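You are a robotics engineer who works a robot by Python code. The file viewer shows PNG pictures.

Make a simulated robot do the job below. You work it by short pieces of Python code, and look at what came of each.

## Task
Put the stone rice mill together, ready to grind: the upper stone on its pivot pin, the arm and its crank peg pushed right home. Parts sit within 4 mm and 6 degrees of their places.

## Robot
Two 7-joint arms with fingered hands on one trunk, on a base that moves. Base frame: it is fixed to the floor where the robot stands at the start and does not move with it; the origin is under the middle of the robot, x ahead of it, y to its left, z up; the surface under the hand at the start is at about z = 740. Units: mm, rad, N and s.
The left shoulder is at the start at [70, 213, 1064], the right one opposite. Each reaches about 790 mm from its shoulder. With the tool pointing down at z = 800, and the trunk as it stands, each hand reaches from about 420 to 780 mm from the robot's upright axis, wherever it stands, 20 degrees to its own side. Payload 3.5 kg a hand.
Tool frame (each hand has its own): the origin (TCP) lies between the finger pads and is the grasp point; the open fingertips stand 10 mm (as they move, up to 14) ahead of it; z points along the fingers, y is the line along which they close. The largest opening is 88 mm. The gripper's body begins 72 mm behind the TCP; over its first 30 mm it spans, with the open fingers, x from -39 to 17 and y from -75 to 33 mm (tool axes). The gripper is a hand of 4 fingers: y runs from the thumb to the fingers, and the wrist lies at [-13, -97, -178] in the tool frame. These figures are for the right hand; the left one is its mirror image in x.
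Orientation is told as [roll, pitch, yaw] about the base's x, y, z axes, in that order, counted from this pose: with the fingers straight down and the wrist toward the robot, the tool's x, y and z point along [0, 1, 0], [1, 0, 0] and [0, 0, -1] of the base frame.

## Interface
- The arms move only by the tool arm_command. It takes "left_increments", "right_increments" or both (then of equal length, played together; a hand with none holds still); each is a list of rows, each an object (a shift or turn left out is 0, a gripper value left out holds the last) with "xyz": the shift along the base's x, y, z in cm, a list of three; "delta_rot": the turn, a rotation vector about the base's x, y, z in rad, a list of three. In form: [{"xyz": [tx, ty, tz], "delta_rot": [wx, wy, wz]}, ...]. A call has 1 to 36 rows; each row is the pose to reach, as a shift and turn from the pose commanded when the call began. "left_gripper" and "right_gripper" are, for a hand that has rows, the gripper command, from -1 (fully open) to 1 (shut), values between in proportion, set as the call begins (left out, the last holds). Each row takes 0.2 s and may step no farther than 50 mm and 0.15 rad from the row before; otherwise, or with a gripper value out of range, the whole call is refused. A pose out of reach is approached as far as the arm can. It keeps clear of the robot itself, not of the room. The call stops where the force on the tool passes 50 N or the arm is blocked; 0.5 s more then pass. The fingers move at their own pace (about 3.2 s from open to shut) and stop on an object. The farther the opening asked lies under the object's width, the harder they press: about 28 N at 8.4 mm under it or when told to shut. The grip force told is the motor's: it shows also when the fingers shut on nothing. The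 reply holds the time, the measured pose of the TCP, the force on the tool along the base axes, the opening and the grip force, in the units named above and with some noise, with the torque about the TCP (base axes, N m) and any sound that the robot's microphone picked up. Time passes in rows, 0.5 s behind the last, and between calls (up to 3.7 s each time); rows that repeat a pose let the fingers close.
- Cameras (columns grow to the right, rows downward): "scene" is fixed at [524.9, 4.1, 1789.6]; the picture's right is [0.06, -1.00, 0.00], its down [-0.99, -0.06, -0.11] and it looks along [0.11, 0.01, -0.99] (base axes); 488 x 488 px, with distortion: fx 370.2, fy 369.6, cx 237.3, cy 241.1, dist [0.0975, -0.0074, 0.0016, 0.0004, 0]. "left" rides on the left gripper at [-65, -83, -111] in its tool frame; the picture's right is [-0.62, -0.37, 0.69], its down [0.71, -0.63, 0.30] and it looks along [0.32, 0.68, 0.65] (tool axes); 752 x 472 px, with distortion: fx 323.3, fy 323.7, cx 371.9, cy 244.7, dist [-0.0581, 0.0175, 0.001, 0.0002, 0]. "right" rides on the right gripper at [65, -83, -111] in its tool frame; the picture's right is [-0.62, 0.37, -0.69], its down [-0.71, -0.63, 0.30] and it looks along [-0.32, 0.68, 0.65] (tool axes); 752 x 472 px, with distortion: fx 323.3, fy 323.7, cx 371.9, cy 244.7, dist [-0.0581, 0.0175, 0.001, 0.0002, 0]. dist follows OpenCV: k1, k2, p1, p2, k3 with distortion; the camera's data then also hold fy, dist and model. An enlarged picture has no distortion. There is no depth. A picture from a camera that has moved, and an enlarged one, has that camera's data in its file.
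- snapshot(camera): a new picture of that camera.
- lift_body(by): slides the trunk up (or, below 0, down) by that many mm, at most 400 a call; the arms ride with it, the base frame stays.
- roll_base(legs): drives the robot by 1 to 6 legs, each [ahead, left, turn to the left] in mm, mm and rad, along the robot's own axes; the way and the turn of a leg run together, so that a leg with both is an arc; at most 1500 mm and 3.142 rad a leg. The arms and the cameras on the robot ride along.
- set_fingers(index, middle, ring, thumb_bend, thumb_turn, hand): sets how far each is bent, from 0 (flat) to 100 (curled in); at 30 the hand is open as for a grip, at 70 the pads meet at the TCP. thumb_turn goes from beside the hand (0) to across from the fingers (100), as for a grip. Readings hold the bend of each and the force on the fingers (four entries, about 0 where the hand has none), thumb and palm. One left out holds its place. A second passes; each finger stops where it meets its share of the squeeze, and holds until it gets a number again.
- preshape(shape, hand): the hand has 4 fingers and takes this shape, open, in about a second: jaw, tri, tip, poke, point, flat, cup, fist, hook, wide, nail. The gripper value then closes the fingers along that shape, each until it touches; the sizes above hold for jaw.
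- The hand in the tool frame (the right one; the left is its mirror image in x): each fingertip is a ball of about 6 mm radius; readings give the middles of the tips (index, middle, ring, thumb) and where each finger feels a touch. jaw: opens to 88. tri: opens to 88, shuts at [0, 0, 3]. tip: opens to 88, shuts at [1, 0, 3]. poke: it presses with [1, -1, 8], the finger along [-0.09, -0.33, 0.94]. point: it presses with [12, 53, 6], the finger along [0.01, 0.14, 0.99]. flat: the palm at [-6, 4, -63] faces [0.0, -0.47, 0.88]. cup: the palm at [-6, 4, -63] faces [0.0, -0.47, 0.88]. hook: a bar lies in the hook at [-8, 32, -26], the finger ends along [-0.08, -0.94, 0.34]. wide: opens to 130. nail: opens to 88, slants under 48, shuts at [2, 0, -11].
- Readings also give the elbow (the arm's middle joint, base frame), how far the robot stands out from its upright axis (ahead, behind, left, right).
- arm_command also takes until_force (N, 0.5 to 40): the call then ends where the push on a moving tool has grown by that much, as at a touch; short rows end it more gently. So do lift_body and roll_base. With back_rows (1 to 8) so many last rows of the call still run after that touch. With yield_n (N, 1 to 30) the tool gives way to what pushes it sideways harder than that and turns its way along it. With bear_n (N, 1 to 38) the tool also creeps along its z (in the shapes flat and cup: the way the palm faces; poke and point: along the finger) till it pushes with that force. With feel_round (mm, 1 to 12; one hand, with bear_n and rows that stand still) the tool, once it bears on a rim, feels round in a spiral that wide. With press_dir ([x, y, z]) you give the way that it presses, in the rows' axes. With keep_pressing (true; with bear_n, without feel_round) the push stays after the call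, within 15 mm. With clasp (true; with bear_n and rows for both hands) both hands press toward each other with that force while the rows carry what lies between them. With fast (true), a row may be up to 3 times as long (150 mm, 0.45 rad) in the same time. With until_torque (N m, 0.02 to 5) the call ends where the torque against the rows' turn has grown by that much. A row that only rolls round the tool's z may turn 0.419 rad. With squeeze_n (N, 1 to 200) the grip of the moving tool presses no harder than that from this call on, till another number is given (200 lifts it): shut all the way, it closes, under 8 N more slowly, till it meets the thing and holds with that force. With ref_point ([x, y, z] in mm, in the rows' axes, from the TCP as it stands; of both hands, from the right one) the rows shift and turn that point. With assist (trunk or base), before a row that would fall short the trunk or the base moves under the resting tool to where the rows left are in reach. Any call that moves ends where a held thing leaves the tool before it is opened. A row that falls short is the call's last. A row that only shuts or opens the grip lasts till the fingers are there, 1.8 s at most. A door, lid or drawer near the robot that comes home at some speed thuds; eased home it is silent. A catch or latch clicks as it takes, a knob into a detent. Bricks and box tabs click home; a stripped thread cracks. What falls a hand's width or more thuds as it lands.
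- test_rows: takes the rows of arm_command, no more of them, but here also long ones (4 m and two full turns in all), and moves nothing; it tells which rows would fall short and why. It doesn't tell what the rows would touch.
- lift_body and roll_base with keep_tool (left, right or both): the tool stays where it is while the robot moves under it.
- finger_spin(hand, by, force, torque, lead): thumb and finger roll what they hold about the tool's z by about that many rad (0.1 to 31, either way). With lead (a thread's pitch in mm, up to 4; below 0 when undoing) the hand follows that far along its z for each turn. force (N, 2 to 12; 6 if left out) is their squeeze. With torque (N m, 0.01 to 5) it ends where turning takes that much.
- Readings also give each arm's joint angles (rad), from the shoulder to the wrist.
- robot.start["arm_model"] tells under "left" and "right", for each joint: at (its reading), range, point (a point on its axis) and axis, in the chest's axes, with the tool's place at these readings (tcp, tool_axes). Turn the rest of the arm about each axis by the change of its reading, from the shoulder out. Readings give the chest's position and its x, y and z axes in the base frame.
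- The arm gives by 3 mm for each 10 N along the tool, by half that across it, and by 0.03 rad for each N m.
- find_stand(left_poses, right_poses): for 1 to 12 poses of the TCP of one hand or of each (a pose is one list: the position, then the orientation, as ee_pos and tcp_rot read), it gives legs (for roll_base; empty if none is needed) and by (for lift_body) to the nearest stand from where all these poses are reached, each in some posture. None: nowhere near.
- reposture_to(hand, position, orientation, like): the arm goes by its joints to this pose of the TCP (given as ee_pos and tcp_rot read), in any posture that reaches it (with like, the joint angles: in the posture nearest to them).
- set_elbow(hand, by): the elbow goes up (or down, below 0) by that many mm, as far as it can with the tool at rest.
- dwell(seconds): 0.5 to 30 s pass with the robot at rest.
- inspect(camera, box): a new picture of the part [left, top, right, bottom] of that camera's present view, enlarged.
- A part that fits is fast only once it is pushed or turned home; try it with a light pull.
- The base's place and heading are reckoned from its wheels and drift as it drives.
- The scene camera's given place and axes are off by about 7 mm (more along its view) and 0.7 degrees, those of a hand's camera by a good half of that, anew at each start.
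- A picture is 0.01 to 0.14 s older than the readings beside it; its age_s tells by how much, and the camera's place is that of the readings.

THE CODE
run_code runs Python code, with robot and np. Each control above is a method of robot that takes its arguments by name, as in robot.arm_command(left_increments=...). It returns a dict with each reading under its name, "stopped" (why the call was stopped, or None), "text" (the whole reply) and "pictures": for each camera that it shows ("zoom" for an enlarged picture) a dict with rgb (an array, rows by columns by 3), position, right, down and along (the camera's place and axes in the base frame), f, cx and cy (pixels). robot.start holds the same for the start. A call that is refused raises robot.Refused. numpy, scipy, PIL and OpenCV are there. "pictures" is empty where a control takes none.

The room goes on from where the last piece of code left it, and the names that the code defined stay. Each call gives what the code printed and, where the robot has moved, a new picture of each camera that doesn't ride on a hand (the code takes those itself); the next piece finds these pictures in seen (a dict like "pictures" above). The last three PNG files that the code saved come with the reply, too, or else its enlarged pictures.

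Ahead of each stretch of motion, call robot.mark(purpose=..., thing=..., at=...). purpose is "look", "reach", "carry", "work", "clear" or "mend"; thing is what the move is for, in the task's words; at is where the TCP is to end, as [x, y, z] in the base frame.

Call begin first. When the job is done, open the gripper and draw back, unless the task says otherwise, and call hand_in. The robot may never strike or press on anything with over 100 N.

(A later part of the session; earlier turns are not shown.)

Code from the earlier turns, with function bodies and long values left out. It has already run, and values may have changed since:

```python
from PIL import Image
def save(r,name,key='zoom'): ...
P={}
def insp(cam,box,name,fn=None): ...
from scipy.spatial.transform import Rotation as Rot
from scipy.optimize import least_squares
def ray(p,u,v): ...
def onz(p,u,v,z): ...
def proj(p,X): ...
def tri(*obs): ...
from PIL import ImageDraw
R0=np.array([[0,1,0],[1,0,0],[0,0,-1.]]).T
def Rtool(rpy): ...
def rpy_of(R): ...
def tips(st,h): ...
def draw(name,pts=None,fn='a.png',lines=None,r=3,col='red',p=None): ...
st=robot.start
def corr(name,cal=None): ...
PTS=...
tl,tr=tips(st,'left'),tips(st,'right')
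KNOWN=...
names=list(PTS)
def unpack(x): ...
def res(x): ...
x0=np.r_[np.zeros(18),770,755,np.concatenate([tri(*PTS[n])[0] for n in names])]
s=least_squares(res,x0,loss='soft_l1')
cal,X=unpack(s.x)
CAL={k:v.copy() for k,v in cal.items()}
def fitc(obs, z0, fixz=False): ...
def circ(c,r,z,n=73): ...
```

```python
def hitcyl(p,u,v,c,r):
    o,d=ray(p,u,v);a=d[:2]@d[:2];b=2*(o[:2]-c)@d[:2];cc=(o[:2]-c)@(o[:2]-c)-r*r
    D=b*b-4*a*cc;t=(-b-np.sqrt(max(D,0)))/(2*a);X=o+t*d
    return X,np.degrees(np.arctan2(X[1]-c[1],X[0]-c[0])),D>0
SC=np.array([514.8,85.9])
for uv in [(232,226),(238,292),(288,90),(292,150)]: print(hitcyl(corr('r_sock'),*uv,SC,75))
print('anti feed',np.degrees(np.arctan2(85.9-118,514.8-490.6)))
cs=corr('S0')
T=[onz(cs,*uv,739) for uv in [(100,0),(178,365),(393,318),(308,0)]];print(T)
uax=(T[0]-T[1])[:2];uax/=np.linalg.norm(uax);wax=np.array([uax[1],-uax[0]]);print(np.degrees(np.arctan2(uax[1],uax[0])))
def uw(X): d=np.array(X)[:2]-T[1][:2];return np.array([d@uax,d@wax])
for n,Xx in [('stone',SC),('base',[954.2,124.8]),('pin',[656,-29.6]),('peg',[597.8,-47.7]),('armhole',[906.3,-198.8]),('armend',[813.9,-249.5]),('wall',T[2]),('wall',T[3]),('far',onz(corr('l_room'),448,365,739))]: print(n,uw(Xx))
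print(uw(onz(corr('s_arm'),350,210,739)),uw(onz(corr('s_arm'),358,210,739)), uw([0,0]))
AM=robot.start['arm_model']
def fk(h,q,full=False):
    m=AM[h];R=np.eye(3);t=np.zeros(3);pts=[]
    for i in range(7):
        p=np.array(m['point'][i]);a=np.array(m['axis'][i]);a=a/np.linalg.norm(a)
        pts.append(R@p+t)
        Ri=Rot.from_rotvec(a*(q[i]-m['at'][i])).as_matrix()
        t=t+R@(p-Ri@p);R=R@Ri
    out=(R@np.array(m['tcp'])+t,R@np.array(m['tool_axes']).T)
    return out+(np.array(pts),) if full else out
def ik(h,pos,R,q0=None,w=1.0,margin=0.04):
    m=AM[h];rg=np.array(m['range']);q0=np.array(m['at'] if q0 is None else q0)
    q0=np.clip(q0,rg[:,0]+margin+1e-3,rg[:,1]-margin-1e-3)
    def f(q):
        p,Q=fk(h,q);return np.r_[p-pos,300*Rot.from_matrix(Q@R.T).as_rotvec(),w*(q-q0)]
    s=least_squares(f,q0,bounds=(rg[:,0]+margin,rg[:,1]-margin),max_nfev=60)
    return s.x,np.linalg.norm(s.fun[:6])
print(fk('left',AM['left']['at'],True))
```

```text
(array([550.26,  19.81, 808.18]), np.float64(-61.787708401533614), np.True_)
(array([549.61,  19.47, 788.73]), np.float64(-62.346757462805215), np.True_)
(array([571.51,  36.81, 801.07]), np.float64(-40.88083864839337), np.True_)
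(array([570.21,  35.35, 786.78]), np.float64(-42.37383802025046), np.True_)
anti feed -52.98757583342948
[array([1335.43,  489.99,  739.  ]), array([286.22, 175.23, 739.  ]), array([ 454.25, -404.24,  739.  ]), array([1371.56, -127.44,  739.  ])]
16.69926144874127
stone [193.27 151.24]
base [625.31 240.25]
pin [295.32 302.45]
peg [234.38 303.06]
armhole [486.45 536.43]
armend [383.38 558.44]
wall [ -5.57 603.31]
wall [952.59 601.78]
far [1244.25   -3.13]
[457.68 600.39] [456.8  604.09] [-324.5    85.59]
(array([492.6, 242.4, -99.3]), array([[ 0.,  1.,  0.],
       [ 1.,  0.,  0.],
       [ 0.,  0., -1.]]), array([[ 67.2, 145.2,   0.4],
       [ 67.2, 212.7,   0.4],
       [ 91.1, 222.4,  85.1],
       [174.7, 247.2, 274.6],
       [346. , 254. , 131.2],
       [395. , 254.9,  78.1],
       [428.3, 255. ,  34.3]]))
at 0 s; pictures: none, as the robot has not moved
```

```python
def Rz(d): return Rot.from_euler('z',d,degrees=True).as_matrix()
def Rx(d): return Rot.from_euler('x',d,degrees=True).as_matrix()
def Ry(d): return Rot.from_euler('y',d,degrees=True).as_matrix()
def cur(st,h): return np.array(st[h+'_ee_pos'],float),Rtool(st[h+'_tcp_rot'])
def torows(ref,poses):
    return [{'xyz':[float(x) for x in (np.array(p)-ref[0])/10],'delta_rot':[float(x) for x in Rot.from_matrix(R@ref[1].T).as_rotvec()]} for p,R in poses]
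def clasp_pose(h,c,z,yaw,d,tilt=72):
    s=1 if h=='left' else -1
    return np.r_[c[:2],z]+Rz(yaw)@[0,s*d,0], Rz(yaw)@Rx(-s*tilt)@R0
print(clasp_pose('right',[400,0],800,0,65))
for U,W,y0,y1 in [(410,230,-20,20),(410,230,-15,10),(410,300,-20,20),(430,200,-20,20)]:
    s_=np.array([151+W,193-U]);b_=np.array([240+W,625-U]);m_=(s_+b_)/2+[30,0]
    kw={}
    for h in('left','right'):
        L=[clasp_pose(h,s_,900,y0,110),clasp_pose(h,s_,800,y0,100),clasp_pose(h,s_,800,y0,62),clasp_pose(h,s_,910,y0,62),clasp_pose(h,m_,910,(y0+y1)/2,62),clasp_pose(h,b_,910,y1,62),clasp_pose(h,b_,850,y1,62),clasp_pose(h,b_,860,y1,100)]
        kw[h+'_increments']=torows(cur(st,h),L)
    print(U,W,robot.test_rows(**kw)['text'])
    for h in('left','right'):
      for pitch in(0,20,35):
        a=np.array([545+W,445-U,752]);R=Rz(12)@Ry(-pitch)@R0
        print('  arm',h,pitch,robot.test_rows(**{h+'_increments':torows(cur(st,h),[(a+[-30,0,100],R),(a,R)])})['text'])
```

```text
, [734.0, 26.0, 722.0]]
410 230 every row is in reach
left fingertips at the last pose, as now bent (base frame): [[500.0, 319.0, 865.0], [501.0, 322.0, 851.0], [500.0, 329.0, 839.0], [402.0, 304.0, 860.0]]
right fingertips at the last pose, as now bent (base frame): [[534.0, 128.0, 864.0], [536.0, 125.0, 850.0], [537.0, 118.0, 838.0], [437.0, 108.0, 859.0]]
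  arm left 0 left hand would fall short: row 1, 2 (row 1: the arm is stretched; short by 15.0 mm and 0.017 rad; no clear posture reaches the last pose from here; it does with the base 100.0 mm ahead and 0.0 to the left and the trunk moved by -150.0; with assist the robot looks for a place from which the rows are in reach)
left fingertips at the last pose, as now bent (base frame): [[823.0, 40.0, 751.0], [821.0, 54.0, 750.0], [818.0, 68.0, 753.0], [725.0, 25.0, 752.0]]
  arm left 20 left hand would fall short: row 2 (row 2: joint 2 at its end (1 is at the shoulder); short by 42.0 mm and 0.0 rad; the last pose is in reach with the trunk moved by -100.0 mm; with assist the robot looks for a place from which the rows are in reach)
left fingertips at the last pose, as now bent (base frame): [[821.0, 40.0, 768.0], [819.0, 54.0, 767.0], [815.0, 67.0, 770.0], [728.0, 25.0, 735.0]]
  arm left 35 left hand would fall short: row 2 (row 2: the arm is stretched; short by 22.0 mm and 0.0 rad; the last pose is in reach with the trunk moved by -50.0 mm; with assist the robot looks for a place from which the rows are in reach)
left fingertips at the last pose, as now bent (base frame): [[815.0, 39.0, 779.0], [814.0, 53.0, 779.0], [809.0, 66.0, 781.0], [734.0, 27.0, 723.0]]
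  arm right 0 right hand would fall short: row 1, 2 (row 1: the arm is stretched; short by 36.0 mm and 0.017 rad; no clear posture reaches the last pose from here; it does with the base 200.0 mm ahead and 0.0 to the left; with assist the robot looks for a place from which the rows are in reach)
right fingertips at the last pose, as now bent (base frame): [[821.0, 50.0, 749.0], [825.0, 36.0, 748.0], [828.0, 22.0, 751.0], [725.0, 24.0, 750.0]]
  arm right 20 right hand would fall short: row 2 (row 2: joint 2 at its end (1 is at the shoulder); short by 57.0 mm and 0.0 rad; no clear posture reaches the last pose from here; it does with the base 100.0 mm ahead and 0.0 to the left; with assist the robot looks for a place from which the rows are in reach)
right fingertips at the last pose, as now bent (base frame): [[819.0, 49.0, 766.0], [823.0, 36.0, 766.0], [825.0, 22.0, 769.0], [728.0, 25.0, 733.0]]
  arm right 35 right hand would fall short: row 2 (row 2: the arm is stretched; short by 24.0 mm and 0.0 rad; the last pose is in reach with the trunk moved by -50.0 mm; with assist the robot looks for a place from which the rows are in reach)
right fingertips at the last pose, as now bent (base frame): [[813.0, 48.0, 778.0], [817.0, 35.0, 778.0], [819.0, 20.0, 780.0], [734.0, 26.0, 722.0]]
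410 300 every row is in reach
left fingertips at the last pose, as now bent (base frame): [[552.0, 322.0, 865.0], [552.0, 326.0, 851.0], [549.0, 333.0, 839.0], [458.0, 291.0, 860.0]]
right fingertips at the last pose, as now bent (base frame): [[618.0, 140.0, 864.0], [620.0, 138.0, 850.0], [623.0, 131.0, 838.0], [526.0, 104.0, 859.0]]
  arm left 0 left hand would fall short: row 1, 2 (row 1: the arm is stretched; short by 87.0 mm and 0.052 rad; no clear posture reaches the last pose from here; it does with the base 200.0 mm ahead and 0.0 to the left; with assist the robot looks for a place from which the rows are in reach)
left fingertips at the last pose, as now bent (base frame): [[893.0, 40.0, 751.0], [891.0, 54.0, 750.0], [888.0, 68.0, 753.0], [795.0, 25.0, 752.0]]
  arm left 20 left hand would fall short: row 1, 2 (row 1: the arm is stretched; short by 45.0 mm and 0.052 rad; no clear posture reaches the last pose from here; it does with the base 200.0 mm ahead and 0.0 to the left; with assist the robot looks for a place from which the rows are in reach)
left fingertips at the last pose, as now bent (base frame): [[891.0, 40.0, 768.0], [889.0, 54.0, 767.0], [885.0, 67.0, 770.0], [798.0, 25.0, 735.0]]
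  arm left 35 left hand would fall short: row 1, 2 (row 1: joint 2 at its end (1 is at the shoulder); short by 31.0 mm and 0.052 rad; no clear posture reaches the last pose from here; it does with the base 100.0 mm ahead and 0.0 to the left and the trunk moved by -150.0; with assist the robot looks for a place from which the rows are in reach)
left fingertips at the last pose, as now bent (base frame): [[885.0, 39.0, 779.0], [884.0, 53.0, 779.0], [879.0, 66.0, 781.0], [804.0, 27.0, 723.0]]
  arm right 0 right hand would fall short: row 1, 2 (row 1: the arm is stretched; short by 113.0 mm and 0.07 rad; no clear posture reaches the last pose from here; it does with the base 200.0 mm ahead and 0.0 to the left; with assist the robot looks for a place from which the rows are in reach)
right fingertips at the last pose, as now bent (base frame): [[891.0, 50.0, 749.0], [895.0, 36.0, 748.0], [898.0, 22.0, 751.0], [795.0, 24.0, 750.0]]
  arm right 20 right hand would fall short: row 1, 2 (row 1: the arm is stretched; short by 58.0 mm and 0.07 rad; no clear posture reaches the last pose from here; it does with the base 200.0 mm ahead and 0.0 to the left; with assist the robot looks for a place from which the rows are in reach)
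right fingertips at the last pose, as now bent (base frame): [[889.0, 49.0, 766.0], [893.0, 36.0, 766.0], [895.0, 22.0, 769.0], [798.0, 25.0, 733.0]]
  arm right 35 right hand would fall short: row 1, 2 (row 1: the arm is stretched; short by 29.0 mm and 0.052 rad; no clear posture reaches the last pose from here; it does with the base 100.0 mm ahead and 0.0 to the left and the trunk moved by -150.0; with assist the robot looks for a place from which the rows are in reach)
right fingertips at the last pose, as now bent (base frame): [[883.0, 48.0, 778.0], [887.0, 35.0, 778.0], [889.0, 20.0, 780.0], [804.0, 26.0, 722.0]]
430 200 every row is in reach
left fingertips at the last pose, as now bent (base frame): [[452.0, 302.0, 865.0], [452.0, 306.0, 851.0], [449.0, 313.0, 839.0], [358.0, 271.0, 860.0]]
right fingertips at the last pose, as now bent (base frame): [[518.0, 120.0, 864.0], [520.0, 118.0, 850.0], [523.0, 111.0, 838.0], [426.0, 84.0, 859.0]]
  arm left 0 left hand would fall short: row 2 (row 2: joint 2 at its end (1 is at the shoulder); short by 81.0 mm and 0.0 rad; no clear posture reaches the last pose from here; it does with the base 100.0 mm ahead and 0.0 to the left; with assist the robot looks for a place from which the rows are in reach)
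left fingertips at the last pose, as now bent (base frame): [[793.0, 20.0, 751.0], [791.0, 34.0, 750.0], [788.0, 48.0, 753.0], [695.0, 5.0, 752.0]]
  arm left 20 every row is in reach
left fingertips at the last pose, as now bent (base frame): [[791.0, 20.0, 768.0], [789.0, 34.0, 767.0], [785.0, 47.0, 770.0], [698.0, 5.0, 735.0]]
  arm left 35 every row is in reach
left fingertips at the last pose, as now bent (base frame): [[785.0, 19.0, 779.0], [784.0, 33.0, 779.0], [779.0, 46.0, 781.0], [704.0, 7.0, 723.0]]
  arm right 0 right hand would fall short: row 2 (row 2: the arm is stretched; short by 82.0 mm and 0.0 rad; no clear posture reaches the last pose from here; it does with the base 100.0 mm ahead and 0.0 to the left; with assist the robot looks for a place from which the rows are in reach)
right fingertips at the last pose, as now bent (base frame): [[791.0, 30.0, 749.0], [795.0, 16.0, 748.0], [798.0, 2.0, 751.0], [695.0, 4.0, 750.0]]
  arm right 20 every row is in reach
right fingertips at the last pose, as now bent (base frame): [[789.0, 29.0, 766.0], [793.0, 16.0, 766.0], [795.0, 2.0, 769.0], [698.0, 5.0, 733.0]]
  arm right 35 every row is in reach
right fingertips at the last pose, as now bent (base frame): [[783.0, 28.0, 778.0], [787.0, 15.0, 778.0], [789.0, 0.0, 780.0], [704.0, 6.0, 722.0]]
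at 0 s; pictures: scene
```

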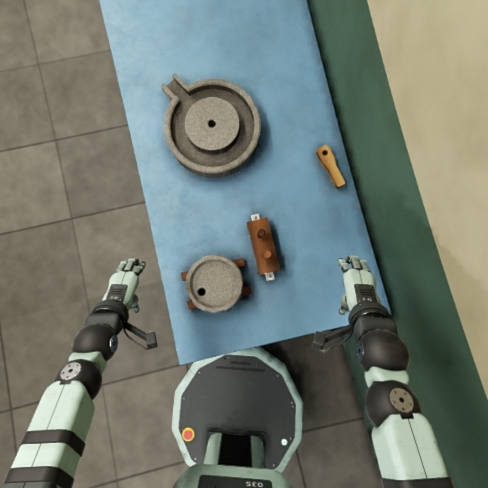

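```python
def tt(st,**kw):
    t=robot.test_rows(**{h+'_increments':torows(cur(st,h),L) for h,L in kw.items()})['text']
    return ' | '.join(l[:230] for l in t.split('\n') if 'fingertips' not in l)
for U,W,y0,y1 in [(340,210,-15,25),(370,210,-15,25),(300,220,-10,30),(340,240,-15,25)]:
  for dz in (0,60,120):
    s_=np.array([151+W,193-U]);b_=np.array([240+W,625-U]);m_=(s_+b_)/2+[30,0]
    kw={}
    for h in('left','right'):
        kw[h]=[clasp_pose(h,s_,900+dz,y0,110),clasp_pose(h,s_,800+dz,y0,100),clasp_pose(h,s_,800+dz,y0,62),clasp_pose(h,s_,910+dz,y0,62),clasp_pose(h,m_,910+dz,(y0+y1)/2,62),clasp_pose(h,b_,910+dz,y1,62),clasp_pose(h,b_,850+dz,y1,62),clasp_pose(h,b_,860+dz,y1,100)]
    print(U,W,dz,tt(st,**kw))
    for pitch in(0,10):
        a=np.array([545+W,455-U,752+dz]);R=Rz(12)@Ry(-pitch)@R0
        print('  arm',pitch,tt(st,left=[(a+[-30,0,100],R),(a,R)]))
```

```text
340 210 0 right hand would fall short: row 4, 5 (row 4: joint 4 at its end (1 is at the shoulder); short by 26.0 mm and 0.0 rad; another posture of the arm reaches the last pose; with assist the robot looks for a place from which the rows a
  arm 0 left hand would fall short: row 2 (row 2: the arm is stretched; short by 40.0 mm and 0.0 rad; no clear posture reaches the last pose from here; it does with the base 100.0 mm ahead and 0.0 to the left; with assist the robot looks 
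  arm 10 every row is in reach
340 210 60 right hand would fall short: row 1, 2, 4, 5 (row 1: joint 4 at its end (1 is at the shoulder); short by 49.0 mm and 0.279 rad; another posture of the arm reaches the last pose; with assist the robot looks for a place from which th
  arm 0 left hand would fall short: row 2 (row 2: the arm is stretched; short by 22.0 mm and 0.0 rad; no clear posture reaches the last pose from here; it does with the base 100.0 mm ahead and 0.0 to the left; it does with the tool turned
  arm 10 every row is in reach
340 210 120 right hand would fall short: row 1, 2, 3, 4, 5, 6 (row 1: joint 4 at its end (1 is at the shoulder); short by 39.0 mm and 0.227 rad; another posture of the arm reaches the last pose; with assist the robot looks for a place from wh
  arm 0 left hand would fall short: row 2 (row 2: the arm is stretched; short by 12.0 mm and 0.0 rad; no clear posture reaches the last pose from here; it does with the base 100.0 mm ahead and 0.0 to the left; it does with the tool turned
  arm 10 every row is in reach
370 210 0 every row is in reach
  arm 0 left hand would fall short: row 2 (row 2: the arm is stretched; short by 53.0 mm and 0.0 rad; no clear posture reaches the last pose from here; it does with the base 100.0 mm ahead and 0.0 to the left; with assist the robot looks 
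  arm 10 left hand would fall short: row 2 (row 2: the arm is stretched; short by 9.0 mm and 0.0 rad; the last pose is in reach with the trunk moved by -50.0 mm; with assist the robot looks for a place from which the rows are in reach)
370 210 60 right hand would fall short: row 4, 5 (row 4: joint 4 at its end (1 is at the shoulder); short by 48.0 mm and 0.0 rad; another posture of the arm reaches the last pose; with assist the robot looks for a place from which the rows a
  arm 0 left hand would fall short: row 2 (row 2: the arm is stretched; short by 36.0 mm and 0.0 rad; no clear posture reaches the last pose from here; it does with the base 100.0 mm ahead and 0.0 to the left; it does with the tool turned
  arm 10 every row is in reach
370 210 120 right hand would fall short: row 4, 5, 6 (row 4: joint 4 at its end (1 is at the shoulder); short by 108.0 mm and 0.0 rad; another posture of the arm reaches the last pose; with assist the robot looks for a place from which the ro
  arm 0 left hand would fall short: row 2 (row 2: the arm is stretched; short by 35.0 mm and 0.0 rad; no clear posture reaches the last pose from here; it does with the base 100.0 mm ahead and 0.0 to the left; it does with the tool turned
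  arm 10 every row is in reach
300 220 0 right hand would fall short: row 4 (row 4: joint 4 at its end (1 is at the shoulder); short by 21.0 mm and 0.0 rad; another posture of the arm reaches the last pose; with assist the robot looks for a place from which the rows are 
  arm 0 left hand would fall short: row 2 (row 2: the arm is stretched; short by 48.0 mm and 0.0 rad; no clear posture reaches the last pose from here; it does with the base 100.0 mm ahead and 0.0 to the left; with assist the robot looks 
  arm 10 every row is in reach
300 220 60 right hand would fall short: row 1, 4, 5 (row 1: joint 4 at its end (1 is at the shoulder); short by 29.0 mm and 0.175 rad; another posture of the arm reaches the last pose; with assist the robot looks for a place from which the r
  arm 0 left hand would fall short: row 2 (row 2: the arm is stretched; short by 31.0 mm and 0.0 rad; no clear posture reaches the last pose from here; it does with the base 100.0 mm ahead and 0.0 to the left; it does with the tool turned
  arm 10 every row is in reach
300 220 120 right hand would fall short: row 1, 2, 3, 4, 5 (row 1: joint 4 at its end (1 is at the shoulder); short by 26.0 mm and 0.175 rad; another posture of the arm reaches the last pose; with assist the robot looks for a place from which
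  arm 0 left hand would fall short: row 2 (row 2: the arm is stretched; short by 24.0 mm and 0.0 rad; no clear posture reaches the last pose from here; it does with the base 100.0 mm ahead and 0.0 to the left; it does with the tool turned
  arm 10 every row is in reach
340 240 0 every row is in reach
  arm 0 left hand would fall short: row 1, 2 (row 1: the arm is stretched; short by 5.0 mm and 0.0 rad; no clear posture reaches the last pose from here; it does with the base 100.0 mm ahead and 0.0 to the left; with assist the robot look
  arm 10 left hand would fall short: row 2 (row 2: the arm is stretched; short by 54.0 mm and 0.0 rad; no clear posture reaches the last pose from here; it does with the base 100.0 mm ahead and 0.0 to the left; with assist the robot looks 
340 240 60 right hand would fall short: row 4, 5 (row 4: joint 4 at its end (1 is at the shoulder); short by 48.0 mm and 0.0 rad; another posture of the arm reaches the last pose; with assist the robot looks for a place from which the rows a
  arm 0 left hand would fall short: row 1, 2 (row 1: the arm is stretched; short by 5.0 mm and 0.0 rad; no clear posture reaches the last pose from here; it does with the base 100.0 mm ahead and 0.0 to the left; with assist the robot look
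  arm 10 left hand would fall short: row 2 (row 2: the arm is stretched; short by 33.0 mm and 0.0 rad; no clear posture reaches the last pose from here; it does with the base 100.0 mm ahead and 0.0 to the left; with assist the robot looks 
340 240 120 right hand would fall short: row 4, 5 (row 4: joint 4 at its end (1 is at the shoulder); short by 109.0 mm and 0.0 rad; another posture of the arm reaches the last pose; with assist the robot looks for a place from which the rows 
  arm 0 left hand would fall short: row 1, 2 (row 1: the arm is stretched; short by 10.0 mm and 0.0 rad; no clear posture reaches the last pose from here; it does with the base 100.0 mm ahead and 0.0 to the left; with assist the robot loo
  arm 10 left hand would fall short: row 2 (row 2: the arm is stretched; short by 21.0 mm and 0.0 rad; no clear posture reaches the last pose from here; it does with the base 100.0 mm ahead and 0.0 to the left; it does with the tool turned
at 0 s; pictures: scene
```

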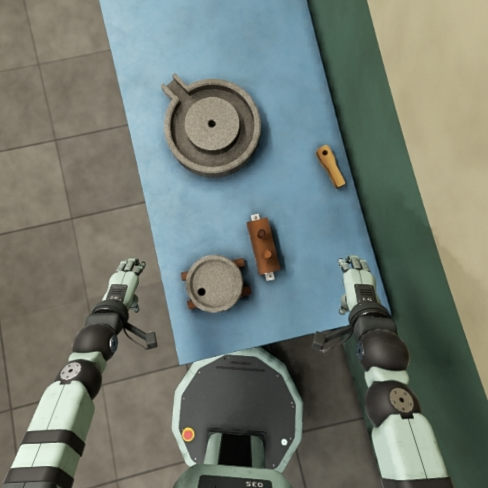

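```python
O=T[1][:2];HD=np.degrees(np.arctan2(wax[1],wax[0]))
def world(u,w): return O+u*uax+w*wax
def arc_to(st,xy,hd):
    x,y,h=st['robot x, y, heading'];th=np.radians(hd)-h
    d=np.array(xy)-[x,y];a=np.arctan2(d[1],d[0])-h-th/2;L=np.linalg.norm(d)*(1 if abs(th)<1e-4 else (th/2)/np.sin(th/2))
    return [float(L*np.cos(a)),float(L*np.sin(a)),float(th)]
def snap(cam,name,fn=None):
    r=robot.snapshot(camera=cam);P[name]=r['pictures'][cam];Image.fromarray(P[name]['rgb']).save((fn or name)+'.png');return r
A=world(410,-310)
robot.mark(purpose='reach',thing='pivot pin',at=[float(v) for v in np.r_[A,0]+Rz(HD)@[528,-190,1040]])
st=robot.roll_base(legs=[[-20,300,0]]);print(st['text'])
snap('left','L1');snap('right','R1')
print(arc_to(st,A,HD))
```

```text
time_s: 2.2
left_ee_pos: [476.8, 540.6, 962.6]
left_tcp_rot: [0.003, 0.0, 0.002]
left_wrist_force: [0.3, -0.5, -0.1]
left_torque: [0.0, 0.0, 0.0]
left_gripper_width: 87.6
left_grasp_force: 0.0
left_shape: jaw
left_bend: [30.0, 30.0, 30.0, 30.0, 97.0]
left_finger forces: [0.0, 0.1, 0.1, 0.1, 0.0, 0.0]
left_fingertips: [[-5.3, 49.0, 1.8], [9.6, 49.9, 2.9], [23.5, 49.5, -0.1], [0.5, -49.8, 1.8]]
left_joint angles: [2.864, 0.108, -0.08, 2.114, 0.0, -0.099, -0.136]
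left_elbow: [159.1, 546.1, 1337.5]
right_ee_pos: [507.7, 106.6, 1038.1]
right_tcp_rot: [0.002, 0.001, 0.002]
right_wrist_force: [-0.4, 0.4, -0.3]
right_torque: [-0.03, -0.01, 0.02]
right_gripper_width: 87.4
right_grasp_force: 0.0
right_shape: jaw
right_bend: [30.0, 30.0, 30.0, 30.0, 97.0]
right_finger forces: [0.0, 0.0, 0.0, 0.1, 0.1, 0.0]
right_fingertips: [[5.0, 48.6, 1.9], [-9.4, 50.3, 3.0], [-22.7, 49.3, 0.1], [0.0, -49.2, 1.6]]
right_joint angles: [2.911, 0.096, 0.143, 1.894, 0.185, -0.375, -0.049]
right_elbow: [145.8, 61.2, 1345.5]
trunk travel left (down, up): [-627.0, 213.0]
robot x, y, heading: [-17.2, 300.7, -0.0]
stands out: [592.0, 265.0, 296.0, 292.0]
chest position: [-17.4, 296.5, 1063.4]
chest axes: [[1.0, 0.0021, -0.0024], [-0.0021, 1.0, 0.0019], [0.0024, -0.0019, 1.0]]
[336.86930661542095, 637.0091010499135, -1.2793392318630032]
at 2 s; pictures: scene, L1.png, R1.png
```

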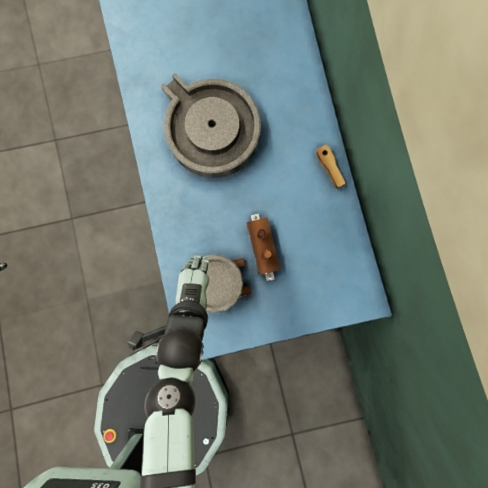

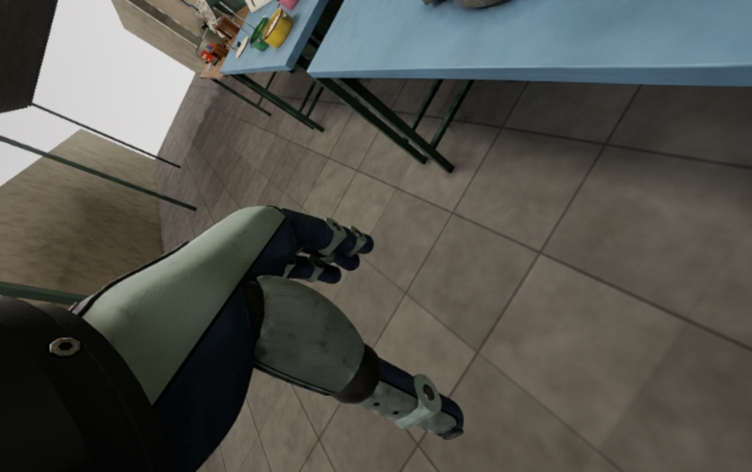

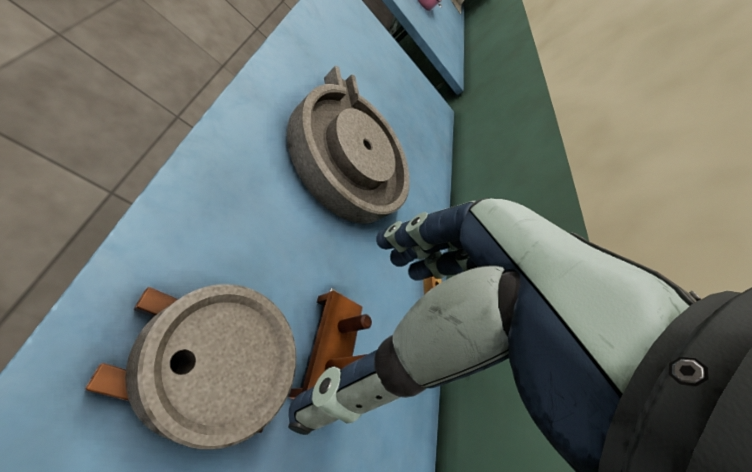

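```python
for uv in [(450,171),(424,162)]: print(uw(onz(corr('L1'),*uv,0)))
insp('right',[280,280,400,400],'r1_rack');insp('right',[275,60,425,230],'r1_base');insp('right',[75,270,315,460],'r1_stone')
```

```text
[1211.82   39.29]
[1392.47   41.82]
r1_rack (472, 752, 3) 1247.3 501.3 -136.1
r1_base (472, 752, 3) 874.6 436.8 511.2
r1_stone (472, 752, 3) 763.8 810.9 -59.8
at 2 s; pictures: r1_rack.png, r1_base.png, r1_stone.png
```

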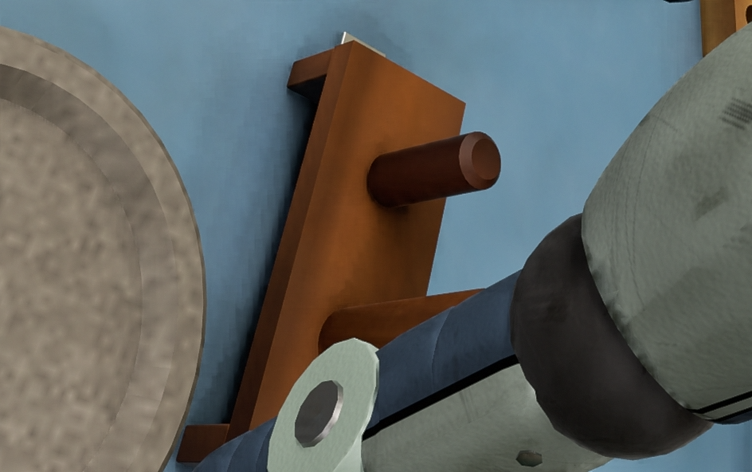

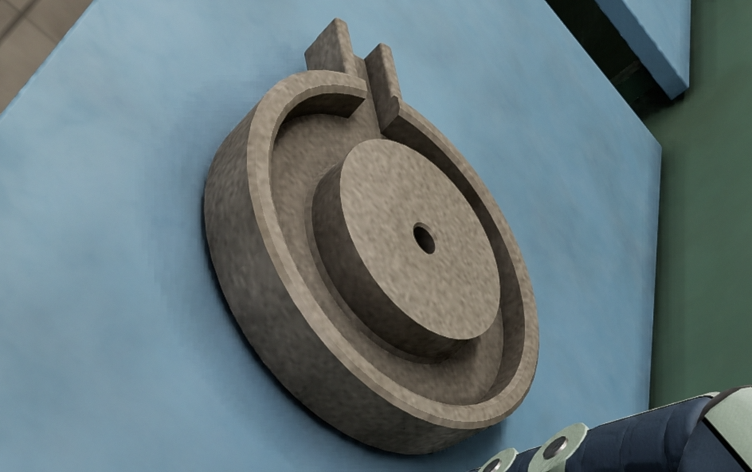

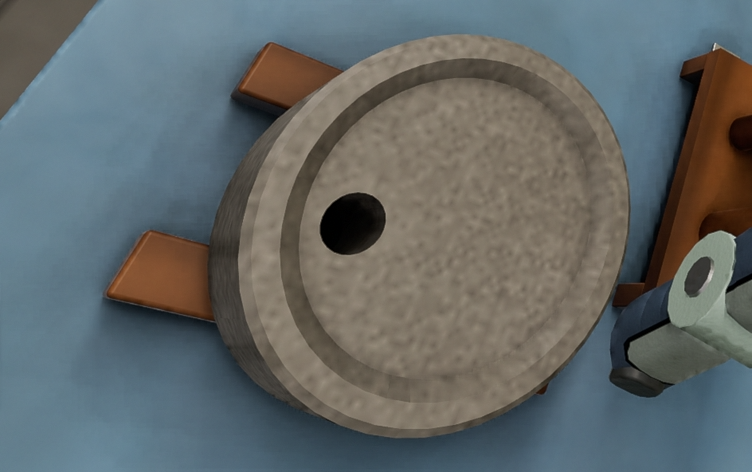

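```python
st1=st
st=robot.roll_base(legs=[arc_to(st,A,HD)]);print(st['text'])
st2=st
snap('left','L2');snap('right','R2')
```

```text
time_s: 6.3
left_ee_pos: [972.1, 193.1, 963.0]
left_tcp_rot: [0.0, 0.002, -1.233]
left_wrist_force: [0.3, 0.1, 0.0]
left_torque: [0.0, 0.0, -0.02]
left_gripper_width: 87.6
left_grasp_force: 0.0
left_shape: jaw
left_bend: [30.0, 30.0, 30.0, 30.0, 97.0]
left_finger forces: [0.0, 0.0, 0.0, 0.1, 0.1, 0.1]
left_fingertips: [[-5.3, 49.0, 1.8], [9.6, 49.9, 2.9], [23.5, 49.5, -0.1], [0.5, -49.8, 1.8]]
left_joint angles: [2.866, 0.11, -0.082, 2.115, 0.0, -0.099, -0.136]
left_elbow: [870.4, 496.1, 1337.0]
right_ee_pos: [573.9, 21.2, 1039.0]
right_tcp_rot: [0.0, 0.001, -1.231]
right_wrist_force: [-0.1, 0.6, -0.2]
right_torque: [-0.01, 0.0, 0.04]
right_gripper_width: 87.4
right_grasp_force: 0.0
right_shape: jaw
right_bend: [30.0, 30.0, 30.0, 30.0, 97.0]
right_finger forces: [0.0, 0.0, 0.0, 0.0, 0.0, 0.0]
right_fingertips: [[5.0, 48.6, 1.9], [-9.4, 50.3, 3.0], [-22.7, 49.3, 0.1], [0.0, -49.2, 1.6]]
right_joint angles: [2.913, 0.096, 0.143, 1.895, 0.185, -0.374, -0.049]
right_elbow: [408.1, 347.6, 1345.3]
trunk travel left (down, up): [-627.0, 213.0]
robot x, y, heading: [578.0, 580.3, -1.229]
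stands out: [592.0, 265.0, 298.0, 290.0]
chest position: [578.8, 579.9, 1063.8]
chest axes: [[0.3318, -0.9434, -0.002], [0.9434, 0.3318, 0.0004], [0.0003, -0.002, 1.0]]
cut short: leg 1
at 6 s; pictures: scene, L2.png, R2.png
```

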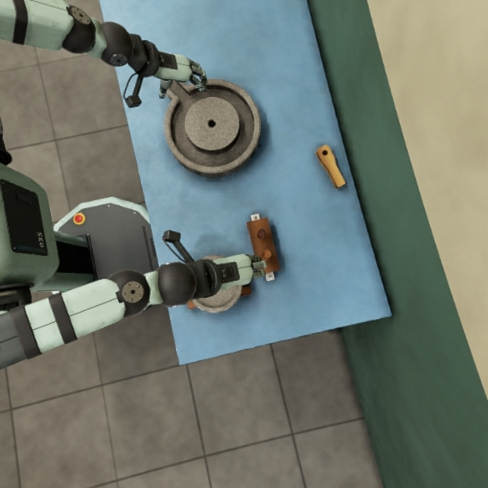

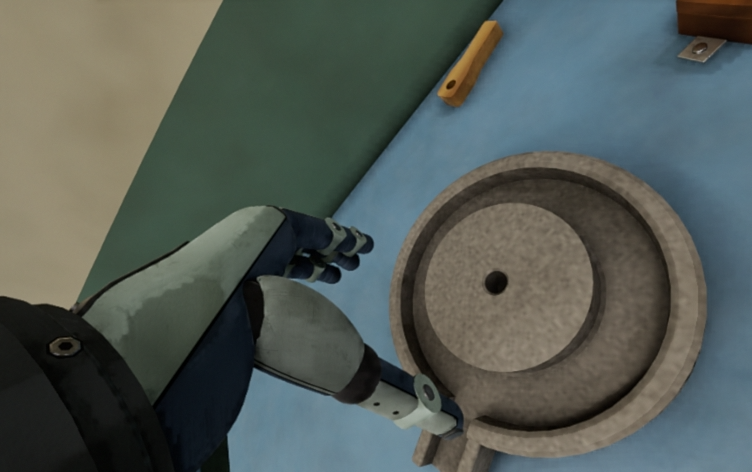

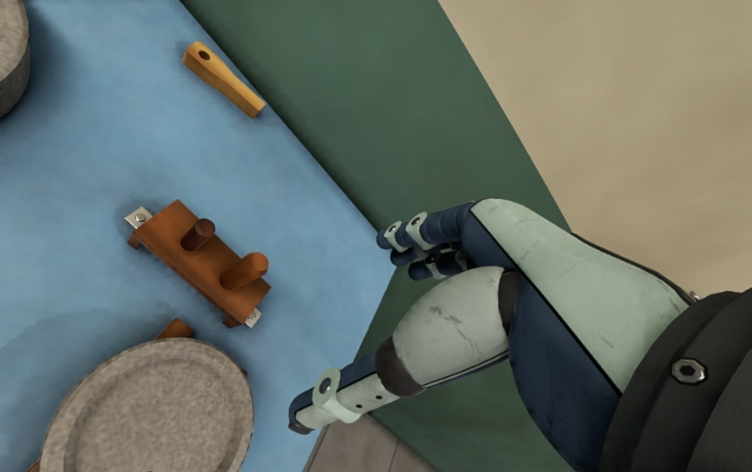

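```python
print(st['stopped'])
insp('right',[110,185,290,340],'r2_rack');insp('right',[160,30,290,125],'r2_arm');insp('right',[20,310,270,472],'r2_stone')
```

```text
None
r2_rack (472, 752, 3) 951.2 896.2 182.2
r2_arm (472, 752, 3) 1483.4 1073.1 1027.1
r2_stone (472, 752, 3) 887.5 1024.0 -180.5
at 6 s; pictures: r2_rack.png, r2_arm.png, r2_stone.png
```

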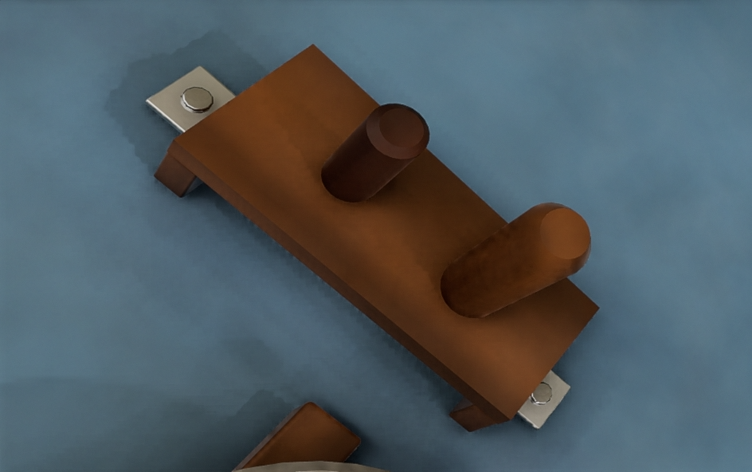

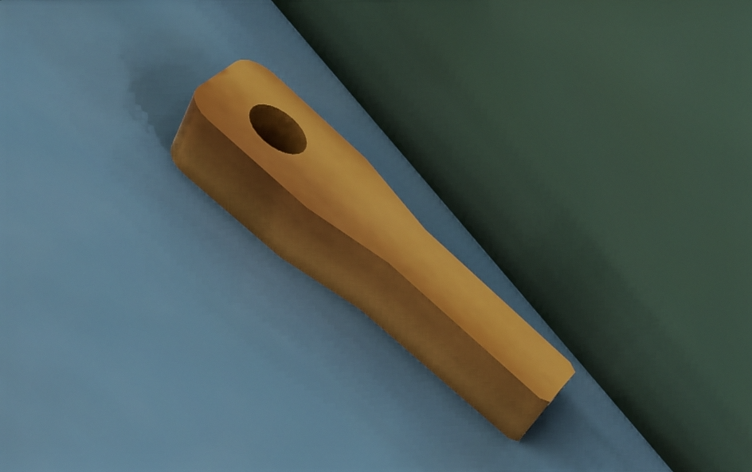

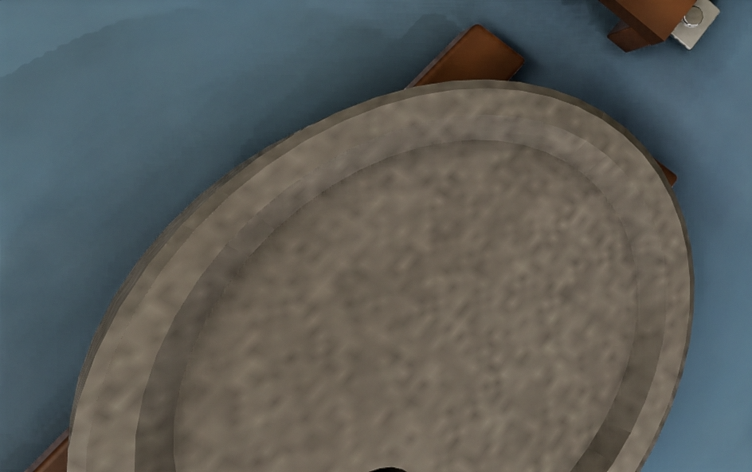

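```python
insp('left',[410,195,610,380],'l2_base');insp('left',[410,12,530,115],'l2_arm');insp('left',[660,0,752,75],'l2_rack')
```

```text
l2_base (472, 752, 3) 799.0 24.6 126.7
l2_arm (472, 752, 3) 1378.1 -55.9 1029.8
l2_rack (472, 752, 3) 1911.9 -1683.5 1523.0
at 6 s; pictures: l2_base.png, l2_arm.png, l2_rack.png
```

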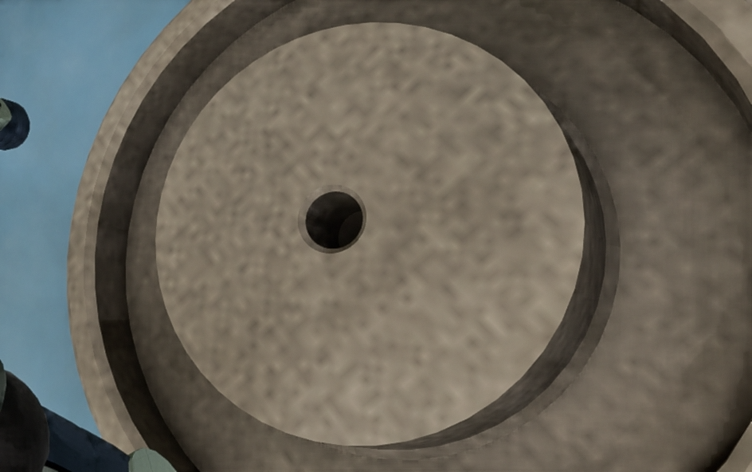

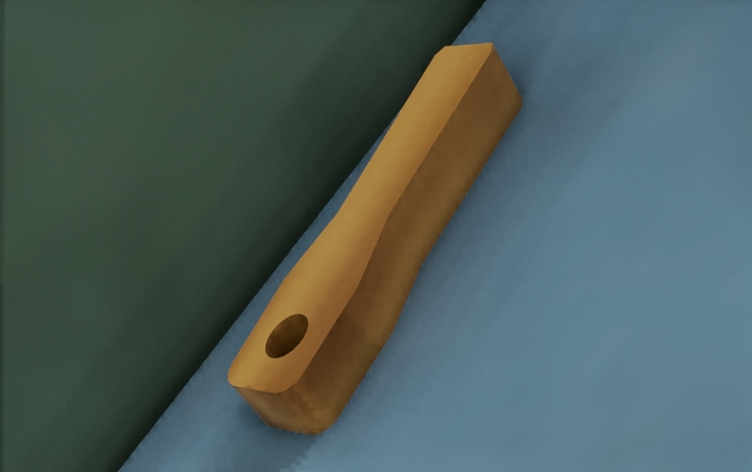

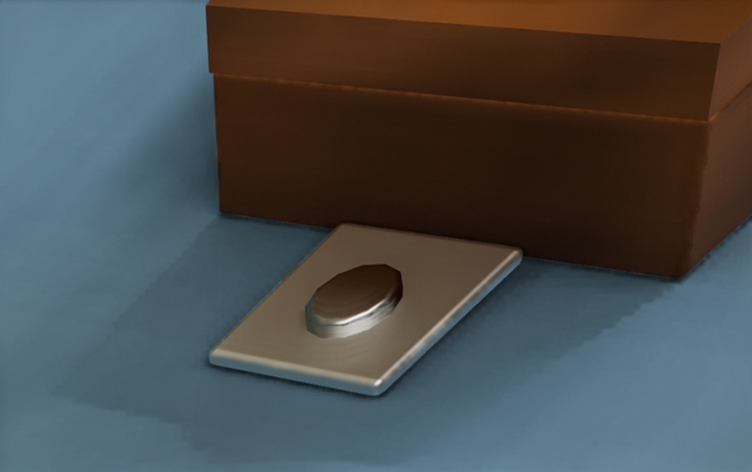

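```python
import re
from scipy.sparse import lil_matrix
def grp(n):
    m=re.match(r'([slrSLR])(\d*)',n);c=m.group(1).lower()
    return 's0' if c=='s' else c+(m.group(2) or '0')
for n in P:
    if grp(n)=='r2': print(n,P[n]['position'],P[n]['along']*1000)
STAND={'s0':0,'l0':0,'r0':0,'l1':1,'r1':1}   # others: see stand_of
CURSTAND=2
def stand_of(g): return STAND.setdefault(g,CURSTAND)
SOFF={0:np.zeros(3),1:np.zeros(3),2:np.zeros(3)};GOFF={}
PIV=np.array([700,0,0.])
def gpose(g):
    L=[P[n] for n in P if grp(n)==g]
    pos=np.mean([p['position'] for p in L],0);M=Rot.from_matrix([np.c_[p['right'],p['down'],p['along']] for p in L]).mean().as_matrix()
    return pos,M
def gcorr(g,gp,cal,soff,goff):
    pos,M=gp;c=cal[g[0]]+goff.get(g,np.zeros(6))
    pos=pos+M@c[:3];M=M@Rot.from_rotvec(np.radians(c[3:])).as_matrix()
    so=soff[stand_of(g)];Z=Rz(so[2])
    return Z@(pos-PIV)+PIV+[so[0],so[1],0],Z@M
def corr(name):
    p=dict(P[name]);g=grp(name);pos,M=gcorr(g,gpose(g),CAL,SOFF,GOFF)
    p['position']=pos;p['right'],p['down'],p['along']=M.T;return p
def add(pic,**kw):
    for k,uv in kw.items():
        PTS[k]=[o for o in PTS.get(k,[]) if o[0]!=pic]+[(pic,uv[0],uv[1])]
add('r1_rack',pintop=(485,159),rFL=(353,40),rFR=(466,103),tabFL=(345,32))
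add('r1_base',basehole=(424.5,238))
add('r1_stone',feed=(353,223.5))
add('r2_rack',pintop=(402,127),pegtop=(565,233.5),rFR=(314,44),rFL=(174,139),rNR=(600,308),rNL=(511,419),tabNL=(537,429),tabNR=(571,387),tabFL=(146,100),tabFR=(200,66),screwF=(197.5,98.5))
add('r2_arm',armhole=(278,129),armE1=(550,401),armE2=(575,372))
add('l2_base',basehole=(332.5,219))
add('l2_arm',armhole=(286.5,336),armE1=(492,43),armE2=(445,46))
add('l2_rack',rFL=(720,43),rFR=(207,5),tabFL=(379,385),tabFR=(209,353),screwF=(356,291))
add('s_rack',tabFR=(205,53),screwF=(186,76))
for k in('sp1','sp2'): PTS.pop(k,None)
XW={}
def ba(verbose=True):
    global CAL,SOFF,GOFF,XW
    names=[n for n in PTS if len(PTS[n])>1]
    gs=sorted({grp(o[0]) for n in names for o in PTS[n]}|{grp(k[0]) for k in KNOWN});gp={g:gpose(g) for g in gs}
    ss=sorted({stand_of(g) for g in gs}-{CURSTAND})
    def un(x):
        cal={'s':x[0:6],'l':x[6:12],'r':x[12:18]};i=18
        so={CURSTAND:np.zeros(3)}
        for s_ in ss: so[s_]=x[i:i+3];i+=3
        go={}
        for g in gs: go[g]=x[i:i+6];i+=6
        return cal,so,go,dict(zip(names,x[i:].reshape(-1,3)))
    def pr(c,cp,Y):
        p=dict(P[c]);p['position']=cp[0];p['right'],p['down'],p['along']=cp[1].T;return proj(p,Y)[0]
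    def res(x):
        cal,so,go,X=un(x);cp={g:gcorr(g,gp[g],cal,so,go) for g in gs}
        r=[cal['s']/[7,7,10,.6,.6,.6],cal['l']/[4,4,6,.35,.35,.35],cal['r']/[4,4,6,.35,.35,.35]]
        for s_ in ss: r.append(so[s_]/[20,20,1.5])
        for g in gs: r.append(go[g]/[.6,.6,.6,.08,.08,.08])
        for n in names:
            for c,u,v in PTS[n]: r.append((pr(c,cp[grp(c)],X[n])-[u,v])/1.2)
        for c,u,v,Y in KNOWN:
            o=so[stand_of(grp(c))];Y2=Rz(o[2])@(Y-PIV)+PIV+[o[0],o[1],0]
            r.append((pr(c,cp[grp(c)],Y2)-[u,v])/4)
        z=np.array([X[n][2] for n in ('rFR','rFL','rNL','rNR')]);r.append((z-z.mean())/.3)
        return np.concatenate(r)
    x0=np.concatenate([CAL['s'],CAL['l'],CAL['r']]+[SOFF.get(s_,np.zeros(3)) for s_ in ss]+[GOFF.get(g,np.zeros(6)) for g in gs]+[tri(*[(corr(c),u,v) for c,u,v in PTS[n]])[0] for n in names])
    s=least_squares(res,x0,loss='soft_l1',x_scale='jac',max_nfev=25)
    CAL,SOFF,GOFF,XW=un(s.x)
    print('cost',s.cost,CAL,SOFF)
    if verbose:
        for n in names: print(n,XW[n],max(np.linalg.norm(proj(corr(c),XW[n])[0]-[u,v]).round(1) for c,u,v in PTS[n]))
import time;t=time.time();ba();print(time.time()-t)
```

```text
R2 [ 609.   120.6 1150.7] [ -79.5 -751.  -655.5]
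r2_rack [ 609.   120.6 1150.7] [ -79.5 -751.  -655.5]
r2_arm [ 609.   120.6 1150.7] [ -79.5 -751.  -655.5]
r2_stone [ 609.   120.6 1150.7] [ -79.5 -751.  -655.5]
cost 420.02780451648096 {'s': array([ -2.77,  -1.93, -27.83,   0.28,  -1.11,  -0.46]), 'l': array([-3.4 , -5.51, -2.23,  0.19,  0.22, -0.16]), 'r': array([ 2.55, -3.9 , -0.76,  0.  , -0.34, -0.  ])} {2: array([0., 0., 0.]), 0: array([1.71, 0.07, 0.63]), 1: array([0.76, 4.35, 0.89])}
basehole [969.15 133.59 799.19] 10.9
pintop [664.86 -30.72 828.77] 11.9
pegtop [605.68 -49.23 851.54] 17.6
rFR [723.8  -48.81 766.8 ] 12.6
rFL [703.48   9.47 767.36] 14.1
rNL [552.49 -34.72 767.61] 17.5
rNR [571.12 -93.21 767.53] 15.3
screw [547.37 -67.5  744.61] 7.2
tabNL [537.08 -58.17 733.4 ] 15.1
tabNR [544.14 -81.07 733.22] 14.8
tabFL [730.02  -1.82 727.29] 8.1
armhole [ 933.31 -201.69  744.17] 7.9
armE1 [ 833.66 -246.6   744.85] 12.8
armE2 [ 844.28 -265.49  744.01] 12.6
feed [493.36 116.79 815.31] 2.9
bat1 [539.54 187.62 755.58] 1.3
bat2 [462.78 162.62 754.19] 0.4
bat3 [440.82 155.64 756.51] 0.9
bat4 [593.26  13.09 759.12] 7.9
bat5 [572.89   6.   757.85] 3.0
tabFR [739.83 -21.34 731.32] 12.0
screwF [725.64 -14.27 721.88] 55.6
3.914829730987549
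at 6 s; pictures: none, as the robot has not moved
```

```python
_ls=least_squares
import scipy.optimize as so_
def least_squares(f,x0,**kw):
    if kw.get('x_scale')=='jac':
        s=so_.least_squares(f,x0,method='lm',max_nfev=30*len(x0))
        return so_.least_squares(f,s.x,loss='soft_l1',x_scale='jac',max_nfev=30)
    return so_.least_squares(f,x0,**kw)
ba()
```

```text
cost 20.81968410922977 {'s': array([ -5.63,   3.04, -10.32,   0.45,  -0.94,  -0.3 ]), 'l': array([-4.62, -5.73, -1.  ,  0.04,  0.24, -0.39]), 'r': array([ 0.33, -2.78, -0.3 ,  0.33, -0.14, -0.16])} {2: array([0., 0., 0.]), 0: array([21.88, -2.96,  2.93]), 1: array([19.68,  2.09,  2.82])}
basehole [972.17 136.52 805.79] 0.6
pintop [680.92 -35.02 831.4 ] 1.1
pegtop [623.98 -55.99 854.25] 0.5
rFR [733.91 -47.85 775.68] 1.1
rFL [713.16   8.72 775.63] 0.5
rNL [571.23 -43.16 775.63] 0.6
rNR [591.7  -99.92 775.59] 0.8
screw [570.67 -75.25 738.49] 0.9
tabNL [557.53 -67.65 737.3 ] 0.4
tabNR [565.22 -89.89 738.28] 0.3
tabFL [740.14  -0.93 738.04] 0.7
armhole [ 941.63 -190.76  760.05] 0.5
armE1 [ 846.64 -238.58  759.83] 2.1
armE2 [ 857.15 -255.69  759.95] 0.7
feed [507.83 104.13 813.3 ] 0.6
bat1 [551.14 175.54 755.28] 0.4
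bat2 [476.06 147.99 751.83] 0.2
bat3 [454.38 140.17 753.56] 0.2
bat4 [613.     6.6  756.29] 1.4
bat5 [591.7   -1.61 756.7 ] 1.6
tabFR [748.25 -23.07 737.8 ] 0.9
screwF [734.91 -15.07 741.7 ] 0.7
at 6 s; pictures: none, as the robot has not moved
```

```python
from scipy.interpolate import PchipInterpolator, CubicSpline
def view(name,box,fn='a.png',lines=None,pts=None,gam=1.0,W=900):
    im=np.asarray(P[name]['rgb']).astype(float)/255
    im=Image.fromarray((im**gam*255).astype('uint8')).crop(box);s=W/(box[2]-box[0])
    im=im.resize((W,int((box[3]-box[1])*s)),Image.BICUBIC);d=ImageDraw.Draw(im);p=corr(name)
    f=lambda L:(proj(p,L)+.5-box[:2])*s
    for L in lines or []: d.line([tuple(x) for x in f(L)],fill='lime')
    if pts is not None:
        for u,v in f(pts): d.ellipse([u-3,v-3,u+3,v+3],outline='red')
    im.save(fn)
insp('left',[470,262,522,302],'l2_hole')
B=XW['basehole']
view('l2_hole',[200,80,560,400],gam=.5,lines=[circ(B,12,B[2]),circ(B,10.2,B[2]-2),circ(B,10.2,B[2]-30)])
def spline(way,speed=36,rs=0.10,n=None):
    # way: list of (pos,R), first is the present pose
    ps=np.array([w[0] for w in way],float);R_0=way[0][1]
    rv=np.array([Rot.from_matrix(w[1]@R_0.T).as_rotvec() for w in way])
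    d=np.maximum(np.linalg.norm(np.diff(ps,axis=0),axis=1)/speed,np.linalg.norm(np.diff(rv,axis=0),axis=1)/rs)+1e-3
    s=np.r_[0,np.cumsum(d)];f=PchipInterpolator(s,np.c_[ps,rv])
    n=n or max(2,int(np.ceil(s[-1]*1.25)))
    t=np.arange(1,n+1)/n;a=.2;e=np.where(t<a,t*t/(2*a),np.where(t>1-a,1-a-(1-t)**2/(2*a),t-a/2))/(1-a)
    return [(v[:3],Rot.from_rotvec(v[3:]).as_matrix()@R_0) for v in f(e*s[-1])]
CMD={}
def brief(st,hs=('left','right')):
    print('t',st['time_s'],'stopped:',st['stopped'])
    for h in hs:
        print(h,st[h+'_ee_pos'],np.degrees(st[h+'_tcp_rot']),'F',st[h+'_wrist_force'],'T',st[h+'_torque'],'w',st[h+'_gripper_width'],'g',st[h+'_grasp_force'],'ff',st[h+'_finger forces'],'bend',st[h+'_bend'],'tips',st[h+'_fingertips'])
    std=('time_s','ee_pos','tcp_rot','wrist_force:','torque:','gripper_width','grasp_force','shape:','bend:','finger forces','fingertips:','joint angles','elbow:','trunk travel','robot x','stands out','chest ')
    for l in st['text'].split('\n'):
        if not any(k in l for k in std): print('  >',l)
def ref(h): return CMD.get(h) or cur(st,h)
def send(rows,**kw):
    global st
    a={h+'_increments':torows(ref(h),L) for h,L in rows.items()}
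    st=robot.arm_command(**a,**kw)
    for h,L in rows.items():
        CMD[h]=None if (st['stopped'] or any(k in kw for k in('bear_n','yield_n','ref_point'))) else L[-1]
    brief(st,list(rows));return st
def move(left=None,right=None,speed=36,rs=.10,hold=0,n=None,test=False,**kw):
    W={h:[ref(h)]+[(np.array(p,float),R) for p,R in L] for h,L in(('left',left),('right',right)) if L}
    n=n or max(len(spline(w,speed,rs)) for w in W.values())
    rows={h:spline(w,speed,rs,n) for h,w in W.items()}
    rows={h:L+[L[-1]]*hold for h,L in rows.items()}
    if test:
        print(n,robot.test_rows(**{h+'_increments':torows(ref(h),L) for h,L in rows.items()})['text']);return rows
    return send(rows,**kw)
def mark(p,t,at): robot.mark(purpose=p,thing=t,at=[float(v) for v in at])
HD=-70.5
def down(yaw,pitch=0): return Rz(HD+yaw)@Ry(-pitch)@R0
PIN=XW['pintop']
print(tt(st,right=[(PIN+[0,0,40],down(8)),(PIN+[0,0,-12],down(8)),(PIN+[0,0,80],down(8)),((PIN+B)/2+[0,0,100],down(22)),(B+[0,0,100],down(35)),(B+[0,0,15],down(35))]))
```

```text
l2_hole (472, 752, 3) 3758.0 -1080.9 -202.0
right hand would fall short: row 5, 6 (row 5: the arm would meet the robot's body; short by 31.0 mm and 0.035 rad; no clear posture reaches the last pose from here; it does with the base 100.0 mm ahead and 0.0 to the left; it does
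at 6 s; pictures: scene, l2_hole.png, a.png
```

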